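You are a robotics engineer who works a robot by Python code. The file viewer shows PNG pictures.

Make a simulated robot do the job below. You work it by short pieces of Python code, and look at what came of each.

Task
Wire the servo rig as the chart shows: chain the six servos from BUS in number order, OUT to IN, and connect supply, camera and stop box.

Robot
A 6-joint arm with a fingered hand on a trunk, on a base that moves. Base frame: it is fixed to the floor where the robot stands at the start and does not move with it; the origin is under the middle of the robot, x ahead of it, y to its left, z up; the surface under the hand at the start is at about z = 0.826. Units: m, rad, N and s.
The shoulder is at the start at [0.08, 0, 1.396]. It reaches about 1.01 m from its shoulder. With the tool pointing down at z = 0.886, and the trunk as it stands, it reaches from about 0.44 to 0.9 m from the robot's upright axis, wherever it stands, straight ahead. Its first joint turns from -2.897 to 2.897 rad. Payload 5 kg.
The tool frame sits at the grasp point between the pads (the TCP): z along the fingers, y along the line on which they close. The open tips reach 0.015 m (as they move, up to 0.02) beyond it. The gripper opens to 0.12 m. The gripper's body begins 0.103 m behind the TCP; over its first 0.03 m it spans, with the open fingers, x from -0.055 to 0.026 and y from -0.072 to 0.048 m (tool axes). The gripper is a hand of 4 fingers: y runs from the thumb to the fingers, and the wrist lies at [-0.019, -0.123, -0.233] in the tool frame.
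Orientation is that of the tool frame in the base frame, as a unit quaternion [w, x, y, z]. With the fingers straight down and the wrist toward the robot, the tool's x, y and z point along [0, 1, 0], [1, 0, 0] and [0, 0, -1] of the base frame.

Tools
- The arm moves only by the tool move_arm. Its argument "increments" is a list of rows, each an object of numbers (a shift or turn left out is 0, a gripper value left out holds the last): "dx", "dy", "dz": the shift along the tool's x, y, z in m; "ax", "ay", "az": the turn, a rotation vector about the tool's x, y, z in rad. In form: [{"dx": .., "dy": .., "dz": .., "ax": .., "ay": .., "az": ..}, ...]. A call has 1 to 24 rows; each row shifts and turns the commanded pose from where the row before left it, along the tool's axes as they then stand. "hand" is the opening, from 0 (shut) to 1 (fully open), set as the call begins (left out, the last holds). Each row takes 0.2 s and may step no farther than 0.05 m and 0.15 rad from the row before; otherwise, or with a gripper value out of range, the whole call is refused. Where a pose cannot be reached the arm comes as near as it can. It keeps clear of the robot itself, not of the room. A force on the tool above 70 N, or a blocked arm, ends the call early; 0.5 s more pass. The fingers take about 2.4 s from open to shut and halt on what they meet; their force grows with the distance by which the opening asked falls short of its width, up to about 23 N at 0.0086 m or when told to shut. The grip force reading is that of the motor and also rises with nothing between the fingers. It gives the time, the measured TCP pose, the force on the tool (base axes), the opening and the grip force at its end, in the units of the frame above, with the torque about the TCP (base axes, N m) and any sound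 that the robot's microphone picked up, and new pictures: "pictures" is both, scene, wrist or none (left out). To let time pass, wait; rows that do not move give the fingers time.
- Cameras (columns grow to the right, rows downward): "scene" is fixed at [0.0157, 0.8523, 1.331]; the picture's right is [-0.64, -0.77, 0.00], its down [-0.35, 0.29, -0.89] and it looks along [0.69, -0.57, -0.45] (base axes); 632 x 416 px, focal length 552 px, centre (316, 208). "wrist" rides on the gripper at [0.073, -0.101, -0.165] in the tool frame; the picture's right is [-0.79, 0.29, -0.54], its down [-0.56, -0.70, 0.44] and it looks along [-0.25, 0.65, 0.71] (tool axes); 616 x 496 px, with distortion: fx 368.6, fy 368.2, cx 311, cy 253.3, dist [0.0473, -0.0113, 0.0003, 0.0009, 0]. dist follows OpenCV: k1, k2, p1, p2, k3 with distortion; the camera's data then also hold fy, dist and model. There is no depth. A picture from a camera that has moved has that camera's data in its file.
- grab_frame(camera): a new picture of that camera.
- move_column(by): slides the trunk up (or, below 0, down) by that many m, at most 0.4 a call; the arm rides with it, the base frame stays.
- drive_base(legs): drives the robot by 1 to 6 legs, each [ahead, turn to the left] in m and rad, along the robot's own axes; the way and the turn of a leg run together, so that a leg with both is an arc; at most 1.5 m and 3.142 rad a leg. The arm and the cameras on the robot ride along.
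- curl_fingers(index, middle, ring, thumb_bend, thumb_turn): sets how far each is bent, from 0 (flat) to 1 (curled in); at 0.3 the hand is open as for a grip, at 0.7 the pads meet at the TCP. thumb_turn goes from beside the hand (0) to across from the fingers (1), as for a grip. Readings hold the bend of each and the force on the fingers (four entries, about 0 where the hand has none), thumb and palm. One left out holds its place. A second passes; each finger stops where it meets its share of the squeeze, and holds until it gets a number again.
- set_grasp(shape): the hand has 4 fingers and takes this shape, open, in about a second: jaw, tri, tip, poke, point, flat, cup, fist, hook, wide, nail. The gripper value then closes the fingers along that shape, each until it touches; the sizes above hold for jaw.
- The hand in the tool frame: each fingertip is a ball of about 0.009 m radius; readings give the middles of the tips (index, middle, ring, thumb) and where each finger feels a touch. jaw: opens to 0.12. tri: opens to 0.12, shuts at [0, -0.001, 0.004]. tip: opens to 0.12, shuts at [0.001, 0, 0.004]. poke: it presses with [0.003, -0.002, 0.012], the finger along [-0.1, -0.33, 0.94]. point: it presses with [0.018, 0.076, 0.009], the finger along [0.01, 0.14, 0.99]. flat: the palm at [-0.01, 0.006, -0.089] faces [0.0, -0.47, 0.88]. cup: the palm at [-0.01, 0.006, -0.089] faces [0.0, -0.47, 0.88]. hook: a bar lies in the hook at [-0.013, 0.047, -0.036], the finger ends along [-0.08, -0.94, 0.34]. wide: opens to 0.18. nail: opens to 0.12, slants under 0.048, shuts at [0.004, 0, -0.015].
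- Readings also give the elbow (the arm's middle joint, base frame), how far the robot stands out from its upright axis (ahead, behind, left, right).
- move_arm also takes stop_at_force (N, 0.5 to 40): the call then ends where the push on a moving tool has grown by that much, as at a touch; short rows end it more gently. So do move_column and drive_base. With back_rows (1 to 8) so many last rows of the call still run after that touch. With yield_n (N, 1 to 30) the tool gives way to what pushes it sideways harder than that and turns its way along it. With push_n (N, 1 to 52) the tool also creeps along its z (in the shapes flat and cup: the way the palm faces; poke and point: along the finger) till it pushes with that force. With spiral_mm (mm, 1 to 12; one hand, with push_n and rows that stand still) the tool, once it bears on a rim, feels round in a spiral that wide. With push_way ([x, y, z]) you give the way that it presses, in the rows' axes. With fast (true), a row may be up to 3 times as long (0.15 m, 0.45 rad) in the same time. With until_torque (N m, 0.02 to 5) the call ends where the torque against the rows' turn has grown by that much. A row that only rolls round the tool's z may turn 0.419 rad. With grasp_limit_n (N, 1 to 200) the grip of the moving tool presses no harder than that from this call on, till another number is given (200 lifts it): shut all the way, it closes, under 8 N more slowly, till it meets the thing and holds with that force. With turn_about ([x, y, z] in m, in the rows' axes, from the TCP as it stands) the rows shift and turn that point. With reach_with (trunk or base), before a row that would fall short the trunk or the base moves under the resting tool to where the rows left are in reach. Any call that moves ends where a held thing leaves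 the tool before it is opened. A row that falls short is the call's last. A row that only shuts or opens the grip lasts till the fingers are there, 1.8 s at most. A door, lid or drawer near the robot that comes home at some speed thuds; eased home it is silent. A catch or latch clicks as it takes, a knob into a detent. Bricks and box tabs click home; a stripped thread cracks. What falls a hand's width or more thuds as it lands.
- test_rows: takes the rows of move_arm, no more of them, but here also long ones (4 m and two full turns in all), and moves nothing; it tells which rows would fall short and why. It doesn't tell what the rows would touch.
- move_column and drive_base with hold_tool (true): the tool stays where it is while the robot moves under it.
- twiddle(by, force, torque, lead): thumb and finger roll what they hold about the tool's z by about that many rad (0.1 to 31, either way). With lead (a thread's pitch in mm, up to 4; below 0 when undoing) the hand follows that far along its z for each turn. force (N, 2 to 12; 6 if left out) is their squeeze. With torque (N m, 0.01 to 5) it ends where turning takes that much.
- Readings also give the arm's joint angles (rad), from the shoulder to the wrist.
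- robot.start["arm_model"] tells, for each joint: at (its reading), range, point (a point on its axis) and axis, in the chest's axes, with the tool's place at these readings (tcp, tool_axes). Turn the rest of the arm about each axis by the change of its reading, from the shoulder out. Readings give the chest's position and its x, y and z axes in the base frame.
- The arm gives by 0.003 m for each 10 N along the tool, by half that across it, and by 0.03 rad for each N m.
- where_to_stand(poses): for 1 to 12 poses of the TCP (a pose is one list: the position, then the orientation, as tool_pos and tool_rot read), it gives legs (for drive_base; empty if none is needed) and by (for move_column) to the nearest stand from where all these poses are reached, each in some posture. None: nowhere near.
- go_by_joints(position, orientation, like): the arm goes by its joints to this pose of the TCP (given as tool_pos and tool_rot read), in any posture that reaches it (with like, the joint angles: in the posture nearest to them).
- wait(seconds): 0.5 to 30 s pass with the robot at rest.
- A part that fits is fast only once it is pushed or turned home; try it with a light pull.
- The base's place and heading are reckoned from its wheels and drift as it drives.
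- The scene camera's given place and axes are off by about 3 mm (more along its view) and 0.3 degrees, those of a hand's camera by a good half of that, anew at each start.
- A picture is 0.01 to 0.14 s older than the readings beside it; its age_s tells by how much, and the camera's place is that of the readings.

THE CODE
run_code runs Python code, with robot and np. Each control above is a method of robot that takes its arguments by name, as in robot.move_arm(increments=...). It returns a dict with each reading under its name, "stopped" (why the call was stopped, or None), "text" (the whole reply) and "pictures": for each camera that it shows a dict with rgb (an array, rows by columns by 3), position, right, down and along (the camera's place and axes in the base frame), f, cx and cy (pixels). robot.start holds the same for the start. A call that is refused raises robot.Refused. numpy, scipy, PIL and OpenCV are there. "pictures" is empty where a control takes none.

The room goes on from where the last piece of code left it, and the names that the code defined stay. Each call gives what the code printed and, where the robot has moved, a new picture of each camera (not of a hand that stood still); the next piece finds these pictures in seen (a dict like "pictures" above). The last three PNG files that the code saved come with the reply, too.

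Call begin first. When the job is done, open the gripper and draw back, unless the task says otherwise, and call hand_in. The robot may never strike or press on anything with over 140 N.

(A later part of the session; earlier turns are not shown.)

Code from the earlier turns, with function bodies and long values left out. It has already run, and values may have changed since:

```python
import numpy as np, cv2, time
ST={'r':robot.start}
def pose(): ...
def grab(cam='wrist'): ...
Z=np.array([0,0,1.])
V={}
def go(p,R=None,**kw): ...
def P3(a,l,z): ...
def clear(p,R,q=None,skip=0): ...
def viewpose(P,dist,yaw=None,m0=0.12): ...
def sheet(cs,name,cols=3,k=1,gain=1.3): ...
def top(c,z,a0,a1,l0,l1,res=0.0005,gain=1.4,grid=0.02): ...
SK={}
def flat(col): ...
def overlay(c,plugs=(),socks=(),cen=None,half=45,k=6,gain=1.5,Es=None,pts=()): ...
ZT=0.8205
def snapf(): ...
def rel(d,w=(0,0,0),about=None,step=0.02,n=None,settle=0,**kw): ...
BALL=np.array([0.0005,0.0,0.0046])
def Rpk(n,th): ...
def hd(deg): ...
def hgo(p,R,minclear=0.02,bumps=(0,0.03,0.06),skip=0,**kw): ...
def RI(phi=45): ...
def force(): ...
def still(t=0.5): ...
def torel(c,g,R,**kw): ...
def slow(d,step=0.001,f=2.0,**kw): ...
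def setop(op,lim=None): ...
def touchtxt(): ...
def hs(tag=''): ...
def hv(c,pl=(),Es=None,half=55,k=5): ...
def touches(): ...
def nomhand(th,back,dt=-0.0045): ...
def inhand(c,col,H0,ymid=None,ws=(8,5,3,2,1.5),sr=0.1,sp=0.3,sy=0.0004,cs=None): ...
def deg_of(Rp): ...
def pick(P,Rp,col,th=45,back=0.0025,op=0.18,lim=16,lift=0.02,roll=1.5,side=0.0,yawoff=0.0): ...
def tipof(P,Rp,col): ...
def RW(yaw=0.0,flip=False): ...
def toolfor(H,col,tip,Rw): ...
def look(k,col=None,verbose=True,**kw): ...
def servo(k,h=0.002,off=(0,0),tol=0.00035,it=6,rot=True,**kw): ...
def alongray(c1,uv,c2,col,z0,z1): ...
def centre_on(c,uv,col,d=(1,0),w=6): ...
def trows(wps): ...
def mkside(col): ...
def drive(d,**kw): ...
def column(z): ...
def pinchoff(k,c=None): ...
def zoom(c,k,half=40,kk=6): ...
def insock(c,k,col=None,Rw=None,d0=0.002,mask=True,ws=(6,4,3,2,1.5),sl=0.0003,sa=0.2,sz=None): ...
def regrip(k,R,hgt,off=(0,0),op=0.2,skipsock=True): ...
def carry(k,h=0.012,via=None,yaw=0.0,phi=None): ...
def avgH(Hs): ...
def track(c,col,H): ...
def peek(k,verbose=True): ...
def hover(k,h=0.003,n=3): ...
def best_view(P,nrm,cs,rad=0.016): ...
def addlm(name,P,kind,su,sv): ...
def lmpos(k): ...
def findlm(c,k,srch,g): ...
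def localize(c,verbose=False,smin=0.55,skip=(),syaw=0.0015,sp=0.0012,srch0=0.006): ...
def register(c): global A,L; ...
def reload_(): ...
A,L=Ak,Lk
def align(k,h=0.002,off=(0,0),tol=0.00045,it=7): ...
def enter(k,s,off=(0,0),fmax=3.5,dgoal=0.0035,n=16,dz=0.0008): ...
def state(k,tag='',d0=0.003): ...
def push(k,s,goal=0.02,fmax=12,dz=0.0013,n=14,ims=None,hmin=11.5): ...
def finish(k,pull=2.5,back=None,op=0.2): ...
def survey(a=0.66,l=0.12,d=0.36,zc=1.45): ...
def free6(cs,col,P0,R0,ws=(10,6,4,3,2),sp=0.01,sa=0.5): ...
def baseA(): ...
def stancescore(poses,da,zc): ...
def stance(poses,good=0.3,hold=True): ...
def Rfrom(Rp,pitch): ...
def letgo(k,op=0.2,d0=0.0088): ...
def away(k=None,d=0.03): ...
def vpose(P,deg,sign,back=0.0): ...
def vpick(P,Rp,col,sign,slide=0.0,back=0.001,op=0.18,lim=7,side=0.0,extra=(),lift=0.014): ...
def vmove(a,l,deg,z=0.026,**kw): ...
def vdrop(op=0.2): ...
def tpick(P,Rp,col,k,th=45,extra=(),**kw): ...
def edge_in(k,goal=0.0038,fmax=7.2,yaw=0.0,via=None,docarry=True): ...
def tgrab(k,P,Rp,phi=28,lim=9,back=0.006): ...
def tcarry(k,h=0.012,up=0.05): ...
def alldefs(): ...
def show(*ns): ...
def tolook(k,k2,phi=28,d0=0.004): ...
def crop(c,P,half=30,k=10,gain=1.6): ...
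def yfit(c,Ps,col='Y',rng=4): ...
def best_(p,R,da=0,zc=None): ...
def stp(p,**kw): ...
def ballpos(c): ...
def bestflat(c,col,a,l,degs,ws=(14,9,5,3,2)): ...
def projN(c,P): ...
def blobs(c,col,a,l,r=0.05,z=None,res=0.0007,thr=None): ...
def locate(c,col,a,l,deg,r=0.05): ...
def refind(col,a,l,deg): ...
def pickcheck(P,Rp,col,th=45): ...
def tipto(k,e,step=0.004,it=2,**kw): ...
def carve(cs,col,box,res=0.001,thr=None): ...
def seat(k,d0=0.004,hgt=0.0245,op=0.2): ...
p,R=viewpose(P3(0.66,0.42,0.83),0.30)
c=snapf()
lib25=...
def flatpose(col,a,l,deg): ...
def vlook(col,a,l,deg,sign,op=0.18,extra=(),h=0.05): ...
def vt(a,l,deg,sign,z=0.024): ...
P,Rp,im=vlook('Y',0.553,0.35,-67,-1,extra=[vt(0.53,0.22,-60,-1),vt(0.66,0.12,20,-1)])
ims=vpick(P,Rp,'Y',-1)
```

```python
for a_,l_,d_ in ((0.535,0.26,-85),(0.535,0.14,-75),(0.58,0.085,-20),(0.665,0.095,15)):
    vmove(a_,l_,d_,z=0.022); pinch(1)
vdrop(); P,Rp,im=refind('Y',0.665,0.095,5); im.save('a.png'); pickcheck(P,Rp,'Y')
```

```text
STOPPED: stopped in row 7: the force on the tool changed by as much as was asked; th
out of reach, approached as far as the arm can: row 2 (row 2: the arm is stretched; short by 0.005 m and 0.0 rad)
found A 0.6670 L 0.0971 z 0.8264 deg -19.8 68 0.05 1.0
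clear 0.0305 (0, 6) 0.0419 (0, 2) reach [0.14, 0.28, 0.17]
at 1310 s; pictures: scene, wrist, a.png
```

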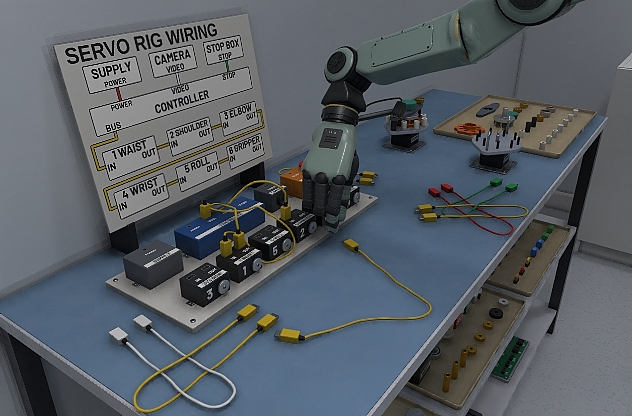

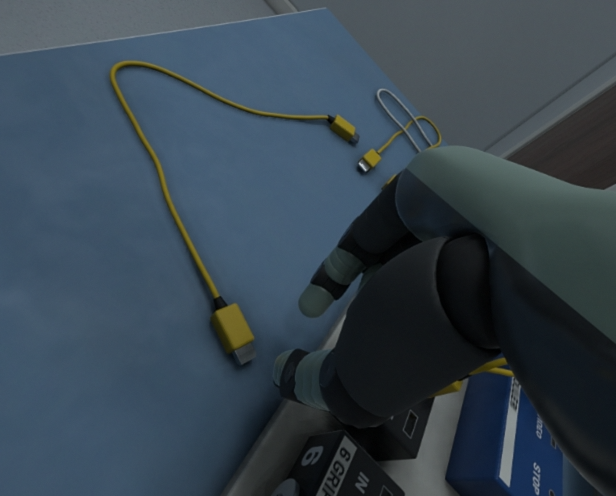

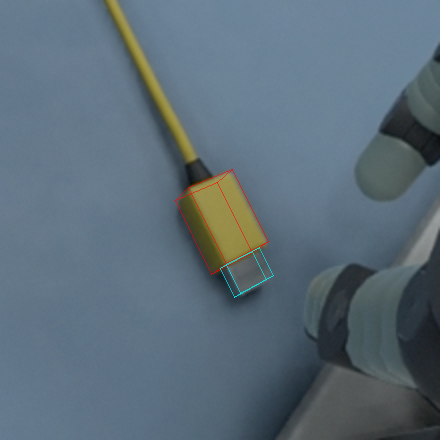

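```python
lib25+='''
def refind(col,a,l,deg):
    p,R=pose(); d=-0.035*R[:,0]
    if clear(p+d,R)[0]<0.012: d=d+0.025*Z
    rel(d); still(); c=snapf(); P,Rp,info=locate(c,col,a,l,deg)
    return P,Rp,overlay(c,[(P,Rp,col)],half=110,k=2)
'''
exec(lib25)
rel(-0.05*A+0.03*Z,step=0.012)
hgo(P3(0.62,0.09,0.92),Rpk(hd(90),0.2))
k='6IN'; ST['centred']=False
ims=tpick(P,Rp,'Y',k); sheet(ims,'a.png')
```

```text
stance: now 0.14 -> 0.14  drive 0.000 chest 1.45
pre A 0.6656 L 0.0987 z 0.8260 deg -19.9 68 0.1 1.0
STOPPED: stopped in row 10: the force on the tool changed by as much as was asked; t
press z 0.8356 F [-0.2  0.1  2. ] ff [1.4, 0.1, 0.0, 0.9] w 0.0211 tips [0.0018, 0.0195, 0.0047] [0.0002, -0.0214, 0.0032] ['touch: [[-0.0054, 0.0197, 0.0139], -, -, [-0.0073, -0.0235, 0.0145]]']
held z 0.8568 F [-0.2 -0.2 -0. ] ff [1.9, 0.0, 0.0, 2.1] w 0.015 tips [0.0028, 0.0163, 0.0053] [0.001, -0.016, 0.0026] ['touch: [[0.0022, 0.0084, 0.0051], -, -, [-0.0005, -0.0075, 0.0039]]']
in hand: centre [ 1.5  0.4 11.4] pitch 44.9 w [-0.017 -0.996  0.088] pinch at(n,w,t) [-5.2  0.   4.5] n=33 med 0.04 inl 1.00
at 1334 s; pictures: scene, wrist, a.png
```

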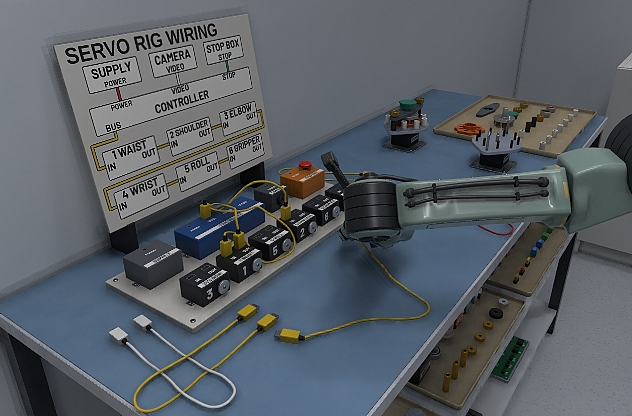

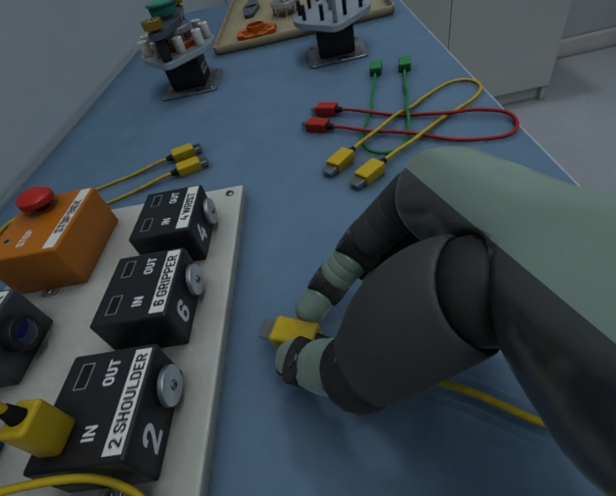

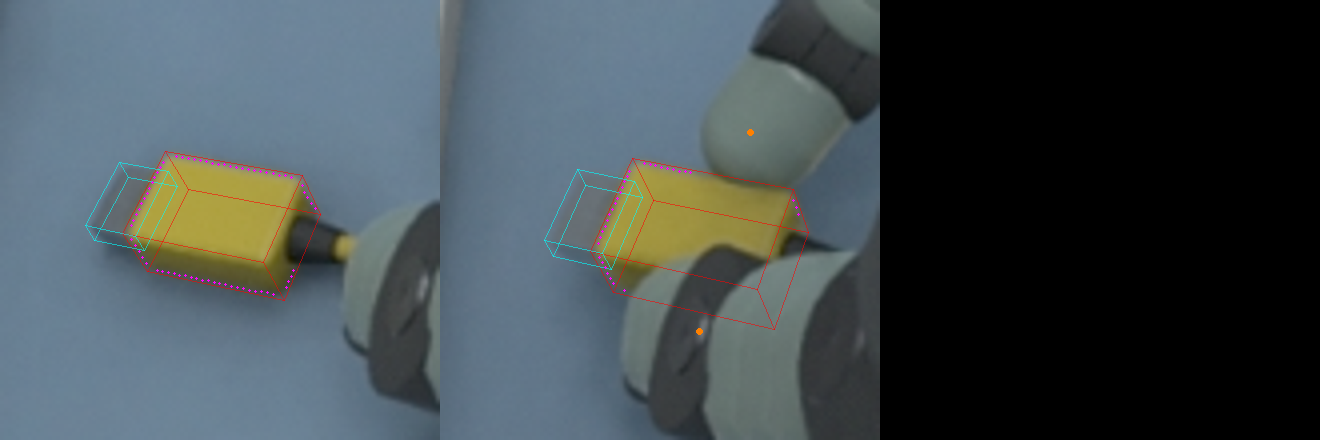

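```python
ST['heard']=[]; setop(0,7); still(1.0); hs('grip')
go(P3(0.65,0.09,0.90),step=0.012); hgo(P3(0.65,0.08,0.93),Rpk(hd(70),np.radians(10)),step=0.015,astep=0.08); hs('mid'); im0=hv(snapf(),k=4)
carry(k,h=0.016); o=look(k,sp=0.1); hs('over'); sheet([im0,o['im'],crop(grab('scene'),SK[k][1]+0.02*Z,62,4)],'a.png')
```

```text
grip z 0.8568 F [-0.4 -0.1 -0.2] ff [2.1, 0.0, 0.0, 2.0] w 0.0147 tips [0.0028, 0.0163, 0.0053] [0.001, -0.016, 0.0026] ['touch: [[0.0025, 0.0086, 0.0057], -, -, [0.0007, -0.0078, 0.0037]]']
mid z 0.9299 F [-0.4 -0.1 -0.1] ff [2.0, 0.0, 0.0, 2.1] w 0.0147 tips [0.0028, 0.0163, 0.0053] [0.001, -0.016, 0.0026] ['touch: [[0.0022, 0.0082, 0.0053], -, -, [-0.0003, -0.0087, 0.0043]]']
loc [-0.6 -0.   0.1] rot [-0.2 -0.2  0.3] sd [0.12 0.06 0.1 ] n 31 med err 0.12 max 0.44
6IN tip-socket (A,L,Z) [ 0.1  -2.2  14.18] tilt [-3.5  3.6 -2.3] | socks 26 sd [0.11 0.06 0.08] | in hand: centre [ 1.9  0.2 12.5] pitch 41.3 w [-0.034 -0.999  0.015] pinch at(n,w,t) [-5.9 -0.   5.4] n=37 med 0.04 inl 1.00
over z 0.9137 F [ 0.1  0.2 -0.4] ff [2.6, 0.0, 0.1, 2.6] w 0.0137 tips [0.0028, 0.0163, 0.0053] [0.001, -0.0161, 0.0029] ['touch: [[0.0026, 0.0094, 0.005], -, -, [-0.0005, -0.0068, 0.0031]]']
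at 1358 s; pictures: scene, wrist, a.png
```

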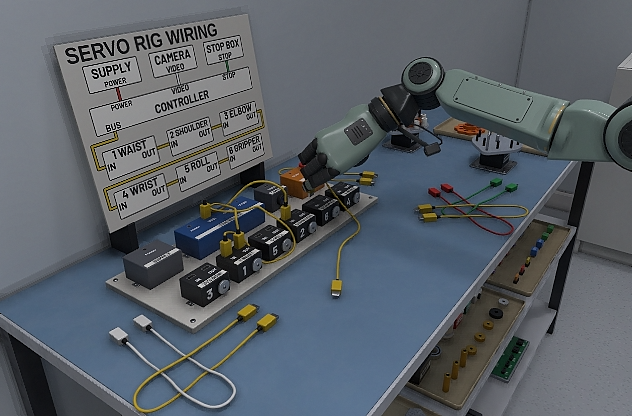

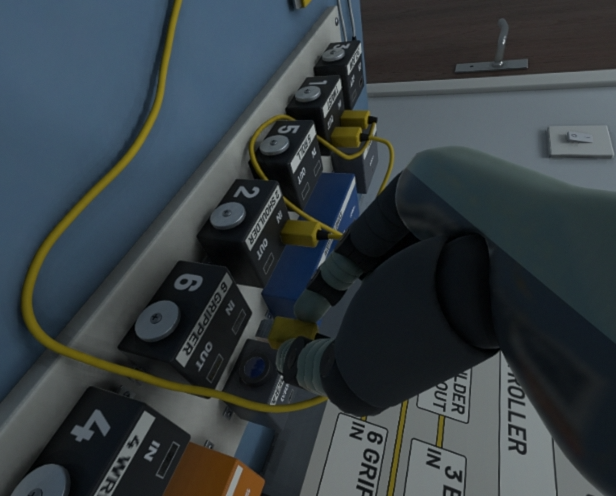

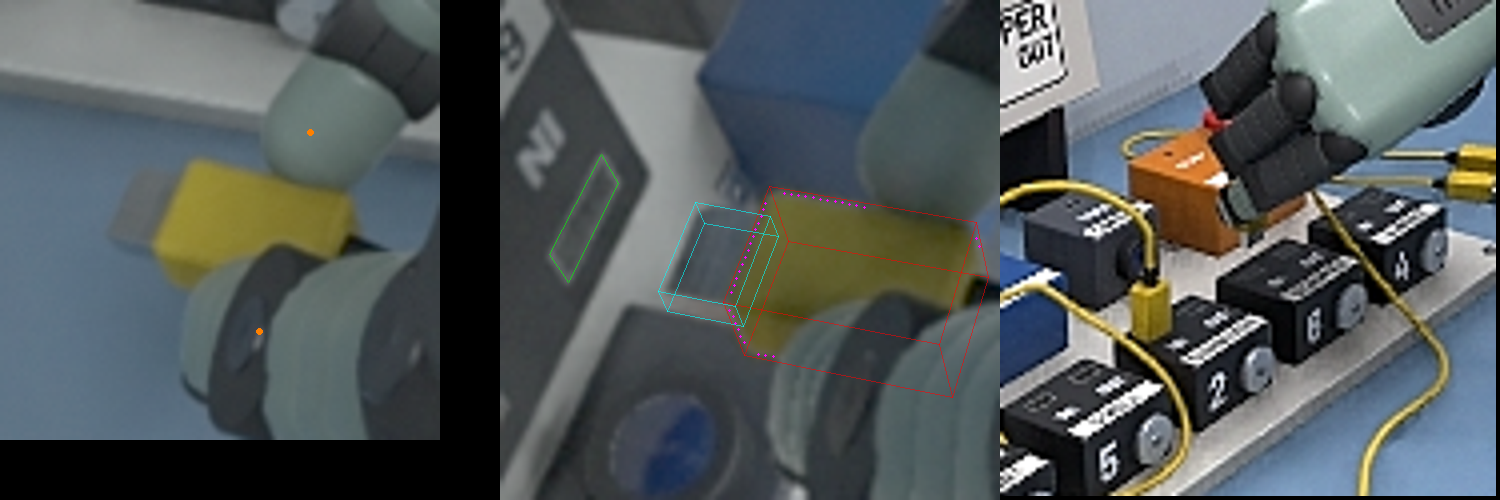

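```python
st,ims=edge_in(k,docarry=False); print(st,ST['heard']); sheet(ims,'a.png')
```

```text
6IN tip-socket (A,L,Z) [-0.23  0.19  2.95] tilt [-0.5  0.3  0.5] | socks 22 sd [0.11 0.07 0.07] | in hand: centre [ 1.7  0.6 12.9] pitch 41.2 w [-0.021 -0.998  0.056] pinch at(n,w,t) [-5.8 -0.   5.6] n=34 med 0.04 inl 1.00
enter: in steps 12 tip [ 0.1  0.3 -2.7] F [-0.6  0.4  3.6]
no snap [(2.9, 3.9), (3.1, 4.5), (3.5, 6.0), (3.7, 6.4), (3.9, 6.7)]   pinch [-4.4 -0.5 21.2] on plug [-3.5 -1.2  4. ] F [-1.4  0.8  6.6] ff 6.9 depth 3.9 lean -1 -2 yaw 1 n=27
released: depth 4.1 off [-0. -0.] top leans (A,L) -0.0 0.2 yaw 3.9 sd [0.9 1.6 1.4] n=57 med 0.06 F [ 0.3  0.5 -0. ]
standing []
at 1395 s; pictures: scene, wrist, a.png
```

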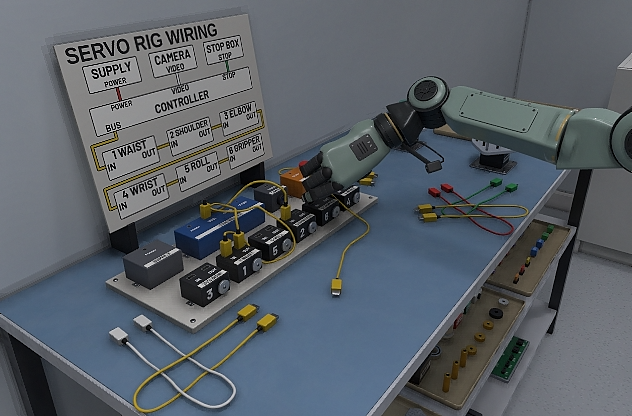

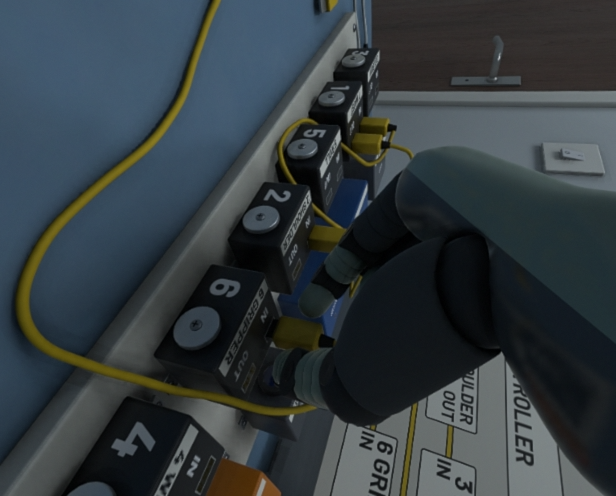

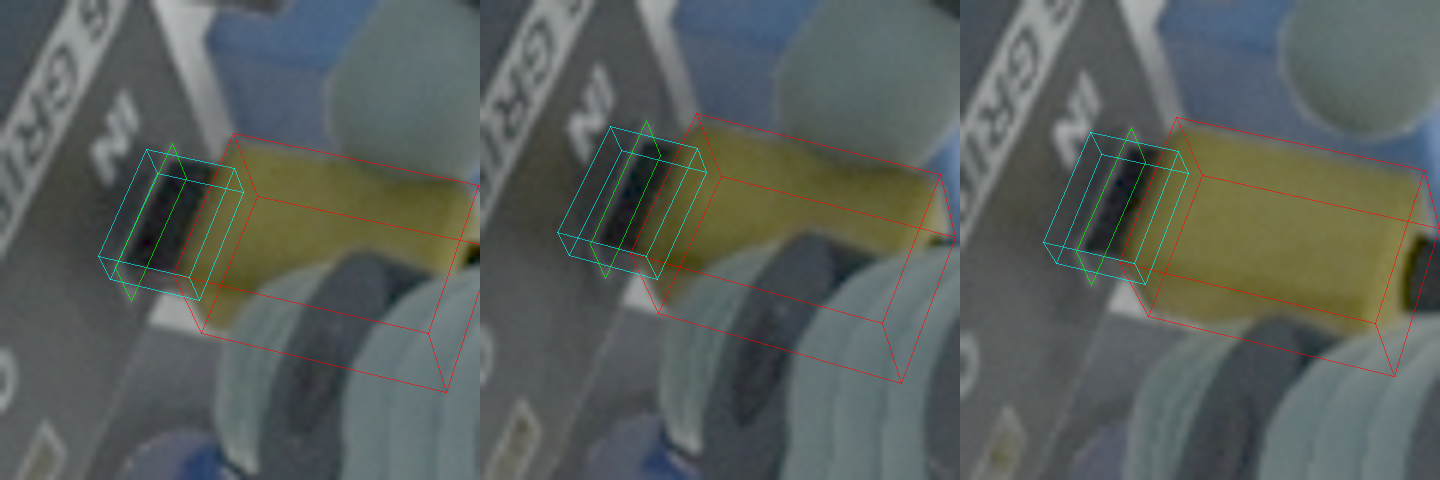

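```python
R=pose()[1]; ims=[]
rel(-R[:,2]*0.02-0.012*A,step=0.006,stop_at_force=3); ims.append(crop(snapf(),SK[k][1]+0.02*Z,120,2))
rel(-R[:,2]*0.025-0.012*A,step=0.006,stop_at_force=3); still(); ims.append(crop(snapf(),SK[k][1]+0.02*Z,120,2))
ims.append(crop(grab('scene'),SK[k][1]+0.02*Z,60,4)); sheet(ims,'a.png')
```

```text
at 1399 s; pictures: scene, wrist, a.png
```

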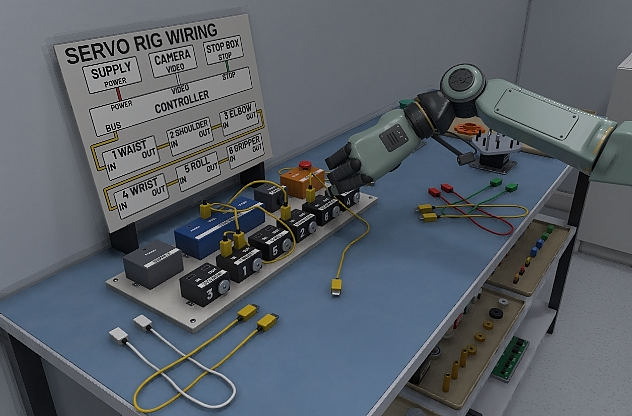

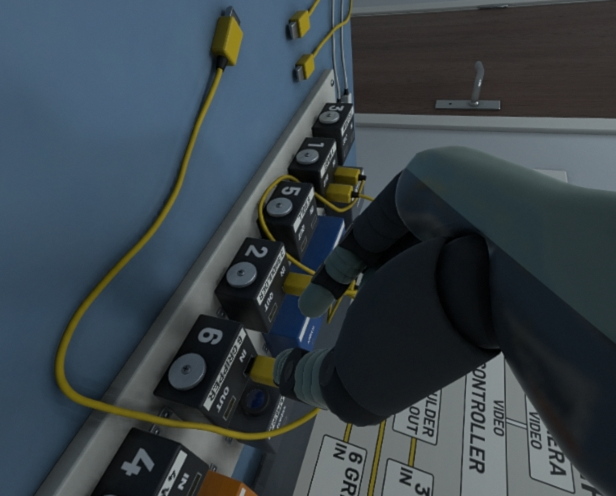

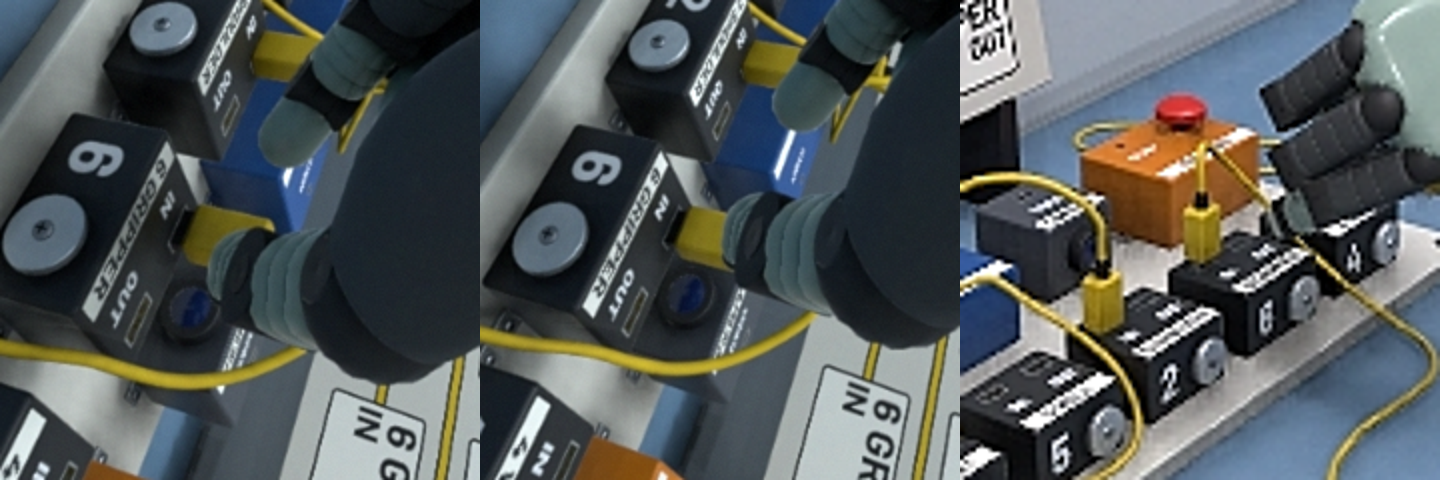

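```python
ST['centred']=True
rel(0.045*Z,step=0.012)
P,Rp,info,im=tolook('6IN','2OUT'); sheet([im,crop(grab('scene'),SK[k][1]+0.02*Z,64,5)],'a.png')
```

```text
loc [ 0.1 -1.4 -1.1] rot [-0.8  1.2  0.8] sd [0.1  0.08 0.1 ] n 27 med err 0.12 max 0.43
depth 4.7 off [ 0.  -0.1] top leans (A,L) 0.6 0.3 yaw 3.2 sd [1.1 0.6 0.8] n=61 med 0.10 30
at 1406 s; pictures: scene, wrist, a.png
```

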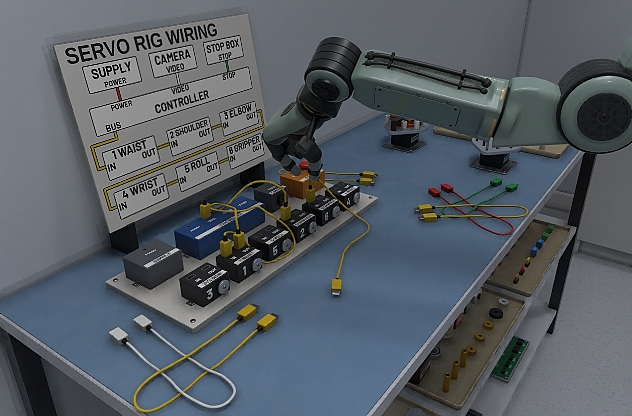

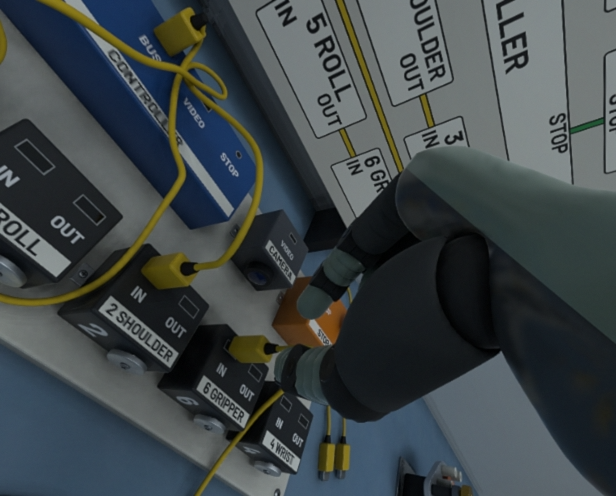

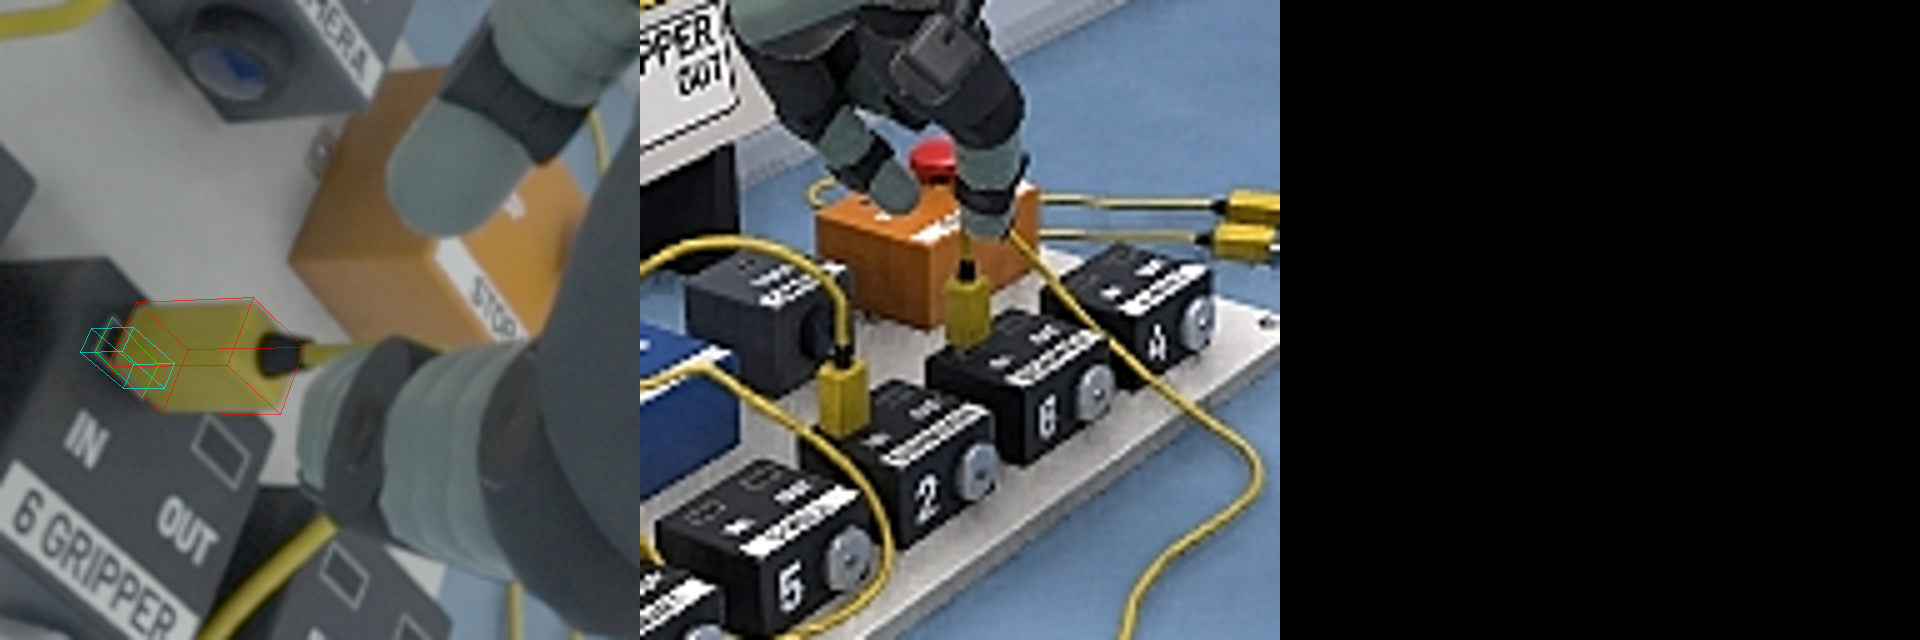

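```python
im=tgrab('6IN',P,Rp); k='2OUT'; tcarry(k,up=0.03); o=look(k,sp=0.1); sheet([im,o['im'],crop(grab('scene'),SK[k][1]+0.02*Z,62,4)],'a.png')
```

```text
regrip off [-0.  -0.2  0.1] 26
out z 0.9053 F [-0.1  0.3 -0.2] ff [8.3, 0.1, 0.1, 8.5] w 0.008 tips [0.0017, 0.0132, 0.0054] [-0.0004, -0.0125, 0.0026] ['touch: [[0.0023, 0.0056, 0.005], -, -, [-0.0004, -0.0064, 0.0033]]']
in hand: centre [ 3.1 -0.2  9.8] pitch 64.8 w [-0.013 -1.    -0.027] pinch at(n,w,t) [-6.1  0.   0.6] n=45 med 0.08 inl 1.00
loc [-1.   0.2  0.3] rot [-0.1  0.1 -2.5] sd [0.07 0.05 0.08] n 31 med err 0.10 max 0.44
2OUT tip-socket (A,L,Z) [ 1.06 -0.59 21.48] tilt [0.2 0.1 1.8] | socks 32 sd [0.05 0.04 0.06] | in hand: centre [ 3.2 -0.2  9.6] pitch 64.6 w [-0.039 -0.999 -0.018] pinch at(n,w,t) [-5.8  0.   0.5] n=46 med 0.10 inl 1.00
at 1421 s; pictures: scene, wrist, a.png
```

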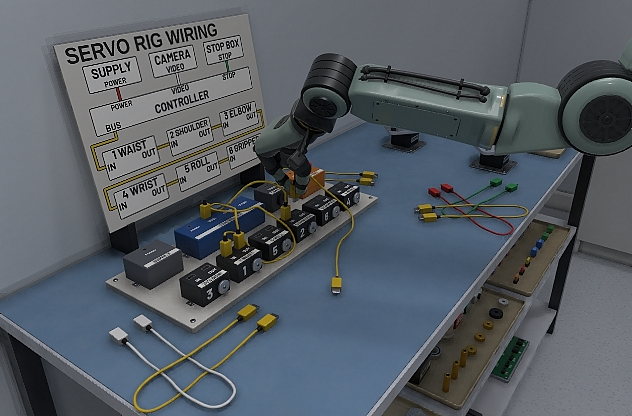

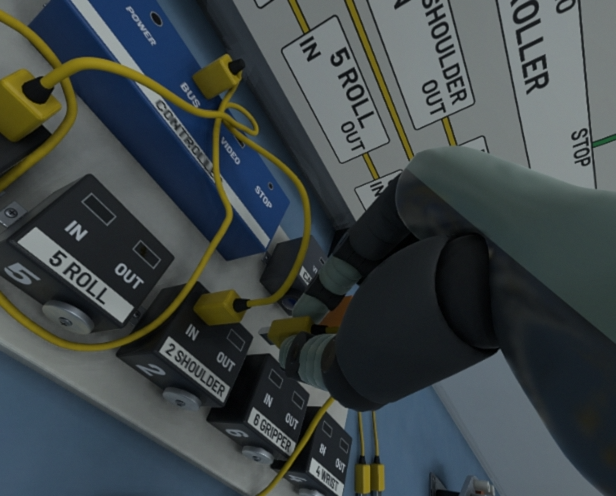

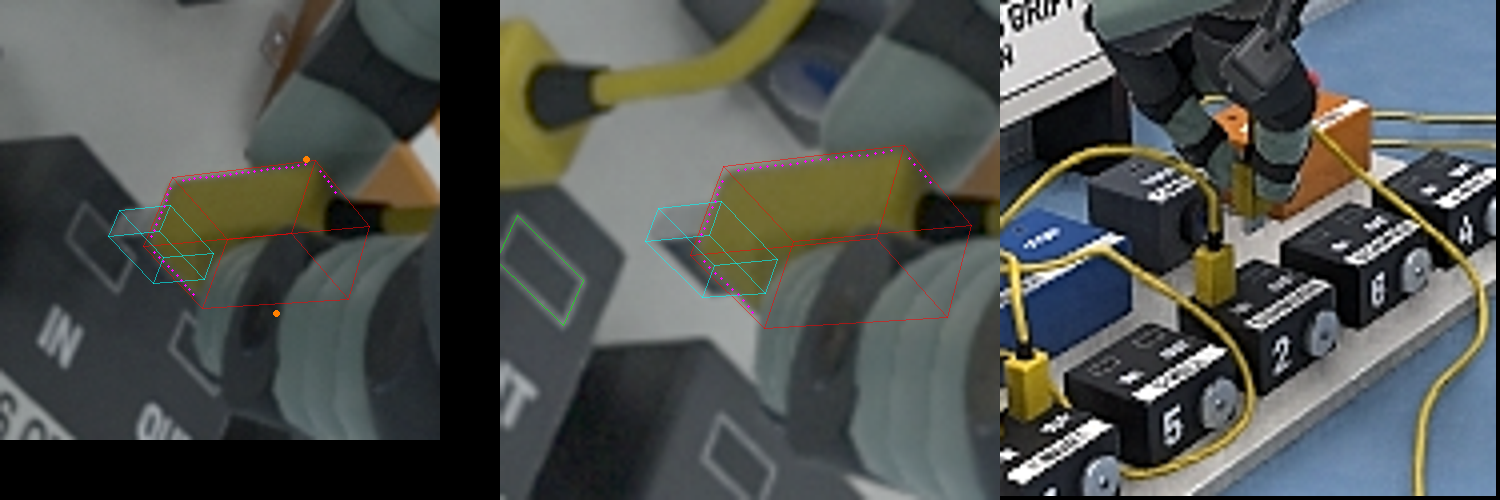

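```python
lib25+='''
def thick_in(k,off=(0,-0.0003)):
    ST['heard']=[]; o=hover(k); s=align(k,off=off); s=enter(k,s,off=off); ims=[o['im']]+s['ims'][-1:]
    if s['st']!='in': return s['st'],ims
    setop(0,12); s=state(k,d0=-s['e'][2]); s=push(k,s,n=14,dz=0.0012,fmax=13); ims+=s['ims'][-2:]
    if not s['snap']: return 'no snap',ims
    im,info=letgo(k,op=0.17); ims.append(im)
    away(k); still(); c,li=localize(snapf(),skip=(k,)); P,Rp,info=insock(c,k,d0=0.0088,sa=0.1); print(info['txt']); ims.append(overlay(c,[(P,Rp,ST['col'])],[k],half=60,k=4,gain=2)); ST['centred']=False
    return 'seated',ims
'''
exec(lib25)
st,ims=thick_in(k); print(st,ST['heard']); sheet(ims,'a.png')
```

```text
2OUT tip-socket (A,L,Z) [-1.71  0.29  4.01] tilt [-0.2 -0.6  1.6] | socks 29 sd [0.06 0.04 0.07] | in hand: centre [ 3.1 -0.1 10.2] pitch 64.8 w [-0.023 -1.     0.008] pinch at(n,w,t) [-6.2  0.   1.1] n=45 med 0.17 inl 1.00
enter: in steps 10 tip [-0.2 -0.3 -3.2] F [ 1.5 -0.   3.6]
  >> heard: snap
snap [(2.9, 4.5), (3.7, 6.7), (4.0, 6.3), (4.6, 7.9), (5.1, 9.2), (5.3, 9.0), (7.5, 7.3), (8.4, 7.8)]   pinch [ 0.3  0.7 17.2] on plug [-3.5 -0.9 -0.2] F [-0.4  0.8  7.8] ff 12.3 depth 8.4 lean -1 2 yaw 2 n=32
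released: depth 8.7 off [-0.2 -0.3] top leans (A,L) -0.8 1.6 yaw 3.2 sd [1.1 0.8 1.4] n=46 med 0.17 F [-0.1 -0.1  0. ]
depth 9.4 off [ 0.1 -0. ] top leans (A,L) 0.1 -1.0 yaw 4.3 sd [1.  0.6 0.9] n=55 med 0.07
seated []
at 1471 s; pictures: scene, wrist, a.png
```

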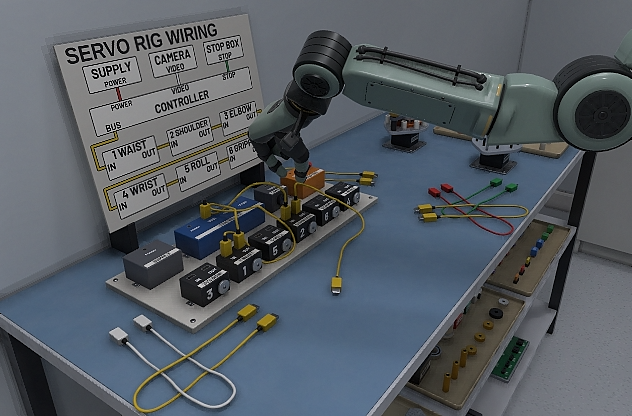

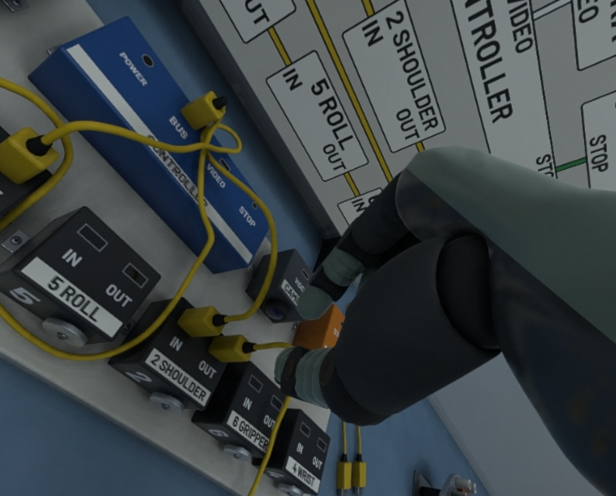

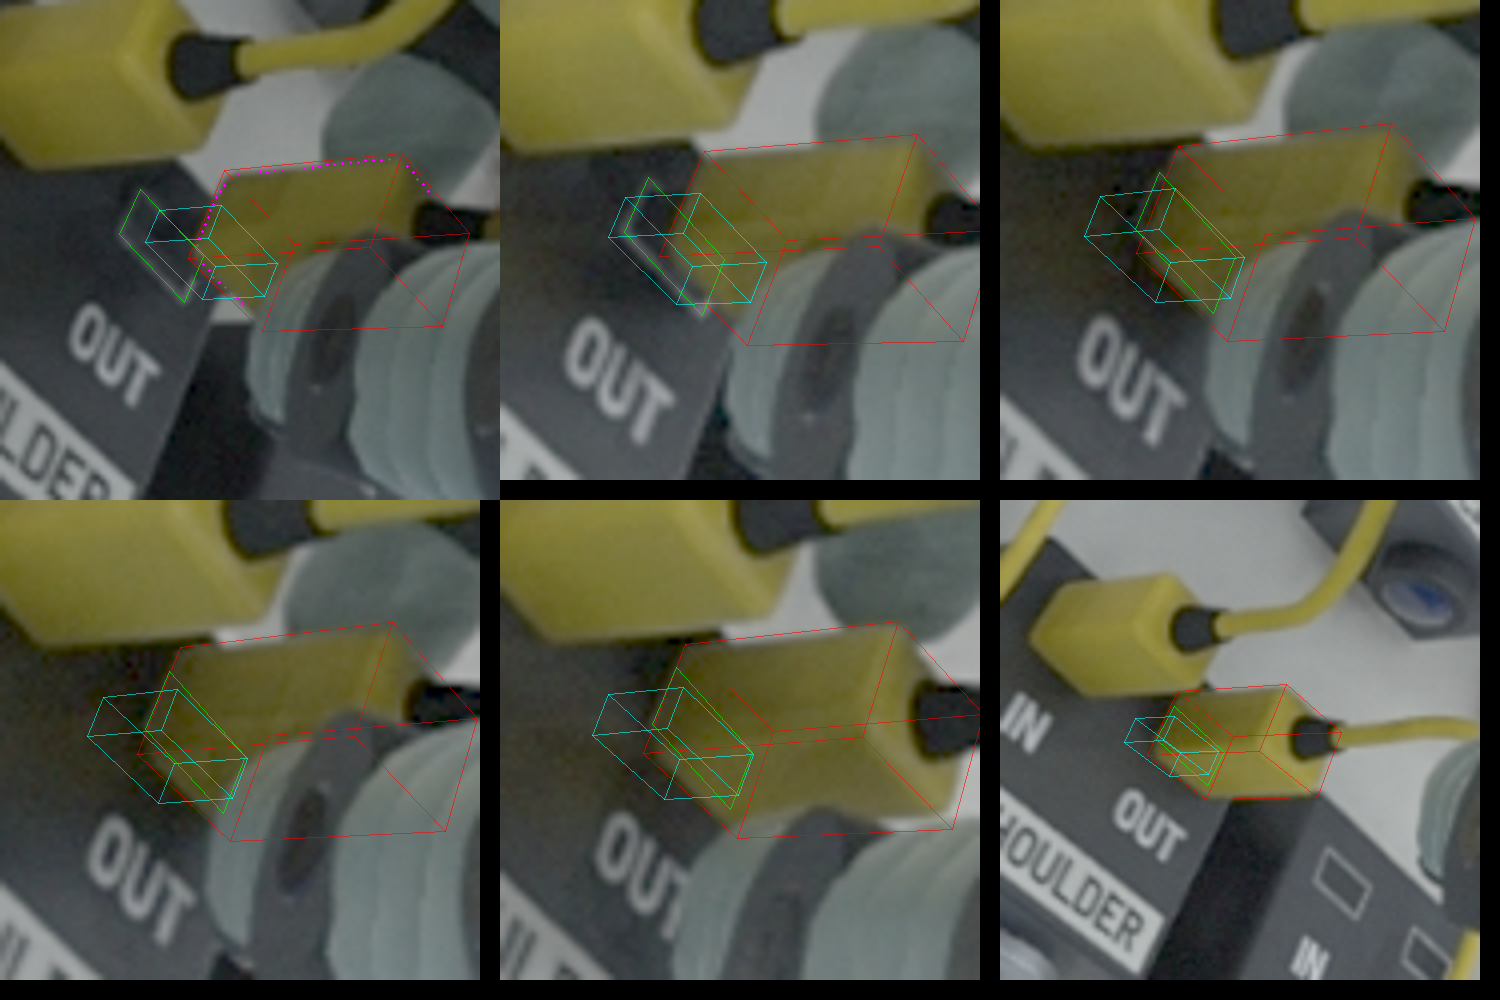

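```python
rel(0.05*Z,step=0.015)
c=survey(0.66,0.14,0.36)
print(blobs(c,'Y',0.62,0.22,0.08))
P,Rp,info=locate(c,'Y',0.62,0.22,120,r=0.08); pickcheck(P,Rp,'Y')
top(c,ZT+0.006,0.5,0.9,-0.05,0.42,res=0.0005).save('b.png')
```

```text
loc [-1.  -0.4  0.5] rot [-0.3 -0.2  2.2] sd [0.11 0.14 0.19] n 45 med err 0.09 max 0.59
[(array([0.6212, 0.2149]), np.float64(121.6385787920055), 209.72)]
found A 0.6214 L 0.2150 z 0.8263 deg 121.7 42 0.13 1.0
clear 0.0095 (3, 8) 0.0128 (3, 3) reach [0.73, 0.39, 0.41]
at 1475 s; pictures: scene, wrist, b.png
```

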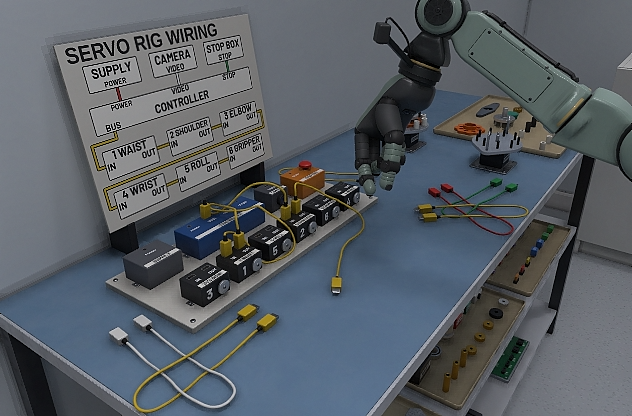

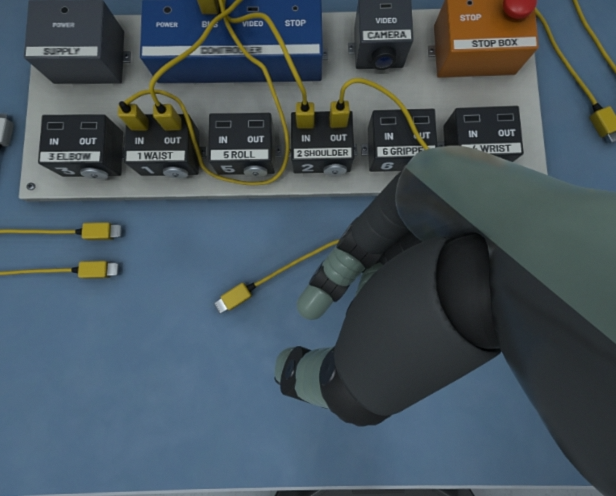

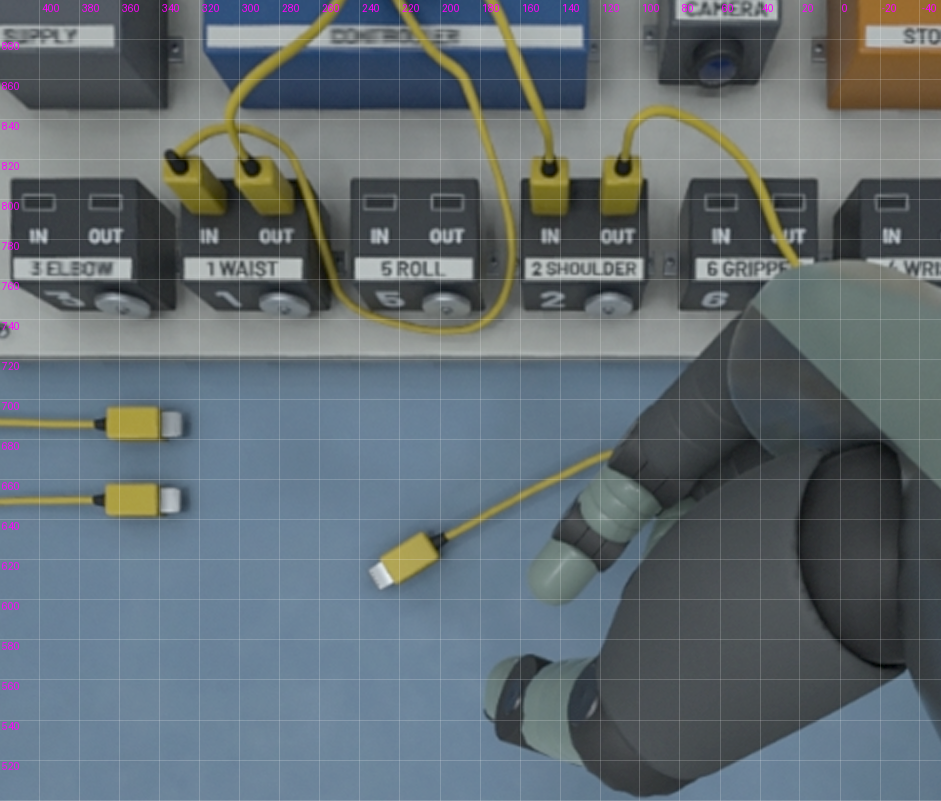

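```python
k='3IN'; ST['centred']=False; ST['heard']=[]
ims=tpick(P,Rp,'Y',k)
carry(k,h=0.016); o=look(k,sp=0.1); hs('over'); sheet(ims+[o['im']],'a.png'); crop(grab('scene'),SK['1OUT'][1]+0.02*Z,100,4).save('b.png'); print(ST['heard'])
```

```text
goto err [-0.0011 -0.0021 -0.0033] [-0.0017 -0.0005  0.0064] time: 1479.2
pre A 0.6206 L 0.2131 z 0.8262 deg 121.4 67 0.11 1.0
STOPPED: stopped in row 9: the force on the tool changed by as much as was asked; th
press z 0.8344 F [0.2 0.8 4.2] ff [1.8, 0.0, 0.0, 2.4] w 0.0233 tips [0.0018, 0.0201, 0.0049] [0.0005, -0.0212, 0.0024] ['touch: [[-0.0045, 0.0196, 0.0141], -, -, [-0.0072, -0.0229, 0.0139]]']
held z 0.8561 F [ 0.  -0.3 -0.3] ff [2.8, 0.0, 0.0, 2.7] w 0.0139 tips [0.0018, 0.0145, 0.0051] [-0.0004, -0.017, 0.0031] ['touch: [[0.0013, 0.0082, 0.0051], -, -, [0.0001, -0.0081, 0.0043]]']
in hand: centre [ 0.9  0.4 13.4] pitch 46.1 w [-0.043 -0.999  0.024] pinch at(n,w,t) [-6.6  0.   5.9] n=37 med 0.06 inl 1.00
loc [0.9 1.6 0. ] rot [ 0.7  0.  -1.6] sd [0.14 0.09 0.12] n 12 med err 0.08 max 0.25
3IN tip-socket (A,L,Z) [-2.11  0.14 15.82] tilt [2.4 5.6 0.9] | socks 11 sd [0.14 0.09 0.11] | in hand: centre [ 2.   0.6 13.5] pitch 40.6 w [-0.024 -0.997  0.068] pinch at(n,w,t) [-6.7 -0.   5.8] n=34 med 0.04 inl 1.00
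over z 0.9164 F [ 0.2  0.  -0.4] ff [2.8, 0.1, 0.0, 3.0] w 0.0114 tips [0.0018, 0.0145, 0.0051] [0.0007, -0.0158, 0.0045] ['touch: [[0.0017, 0.0081, 0.0061], -, -, [-0.0004, -0.0083, 0.0048]]']
[]
at 1502 s; pictures: scene, wrist, a.png, b.png
```

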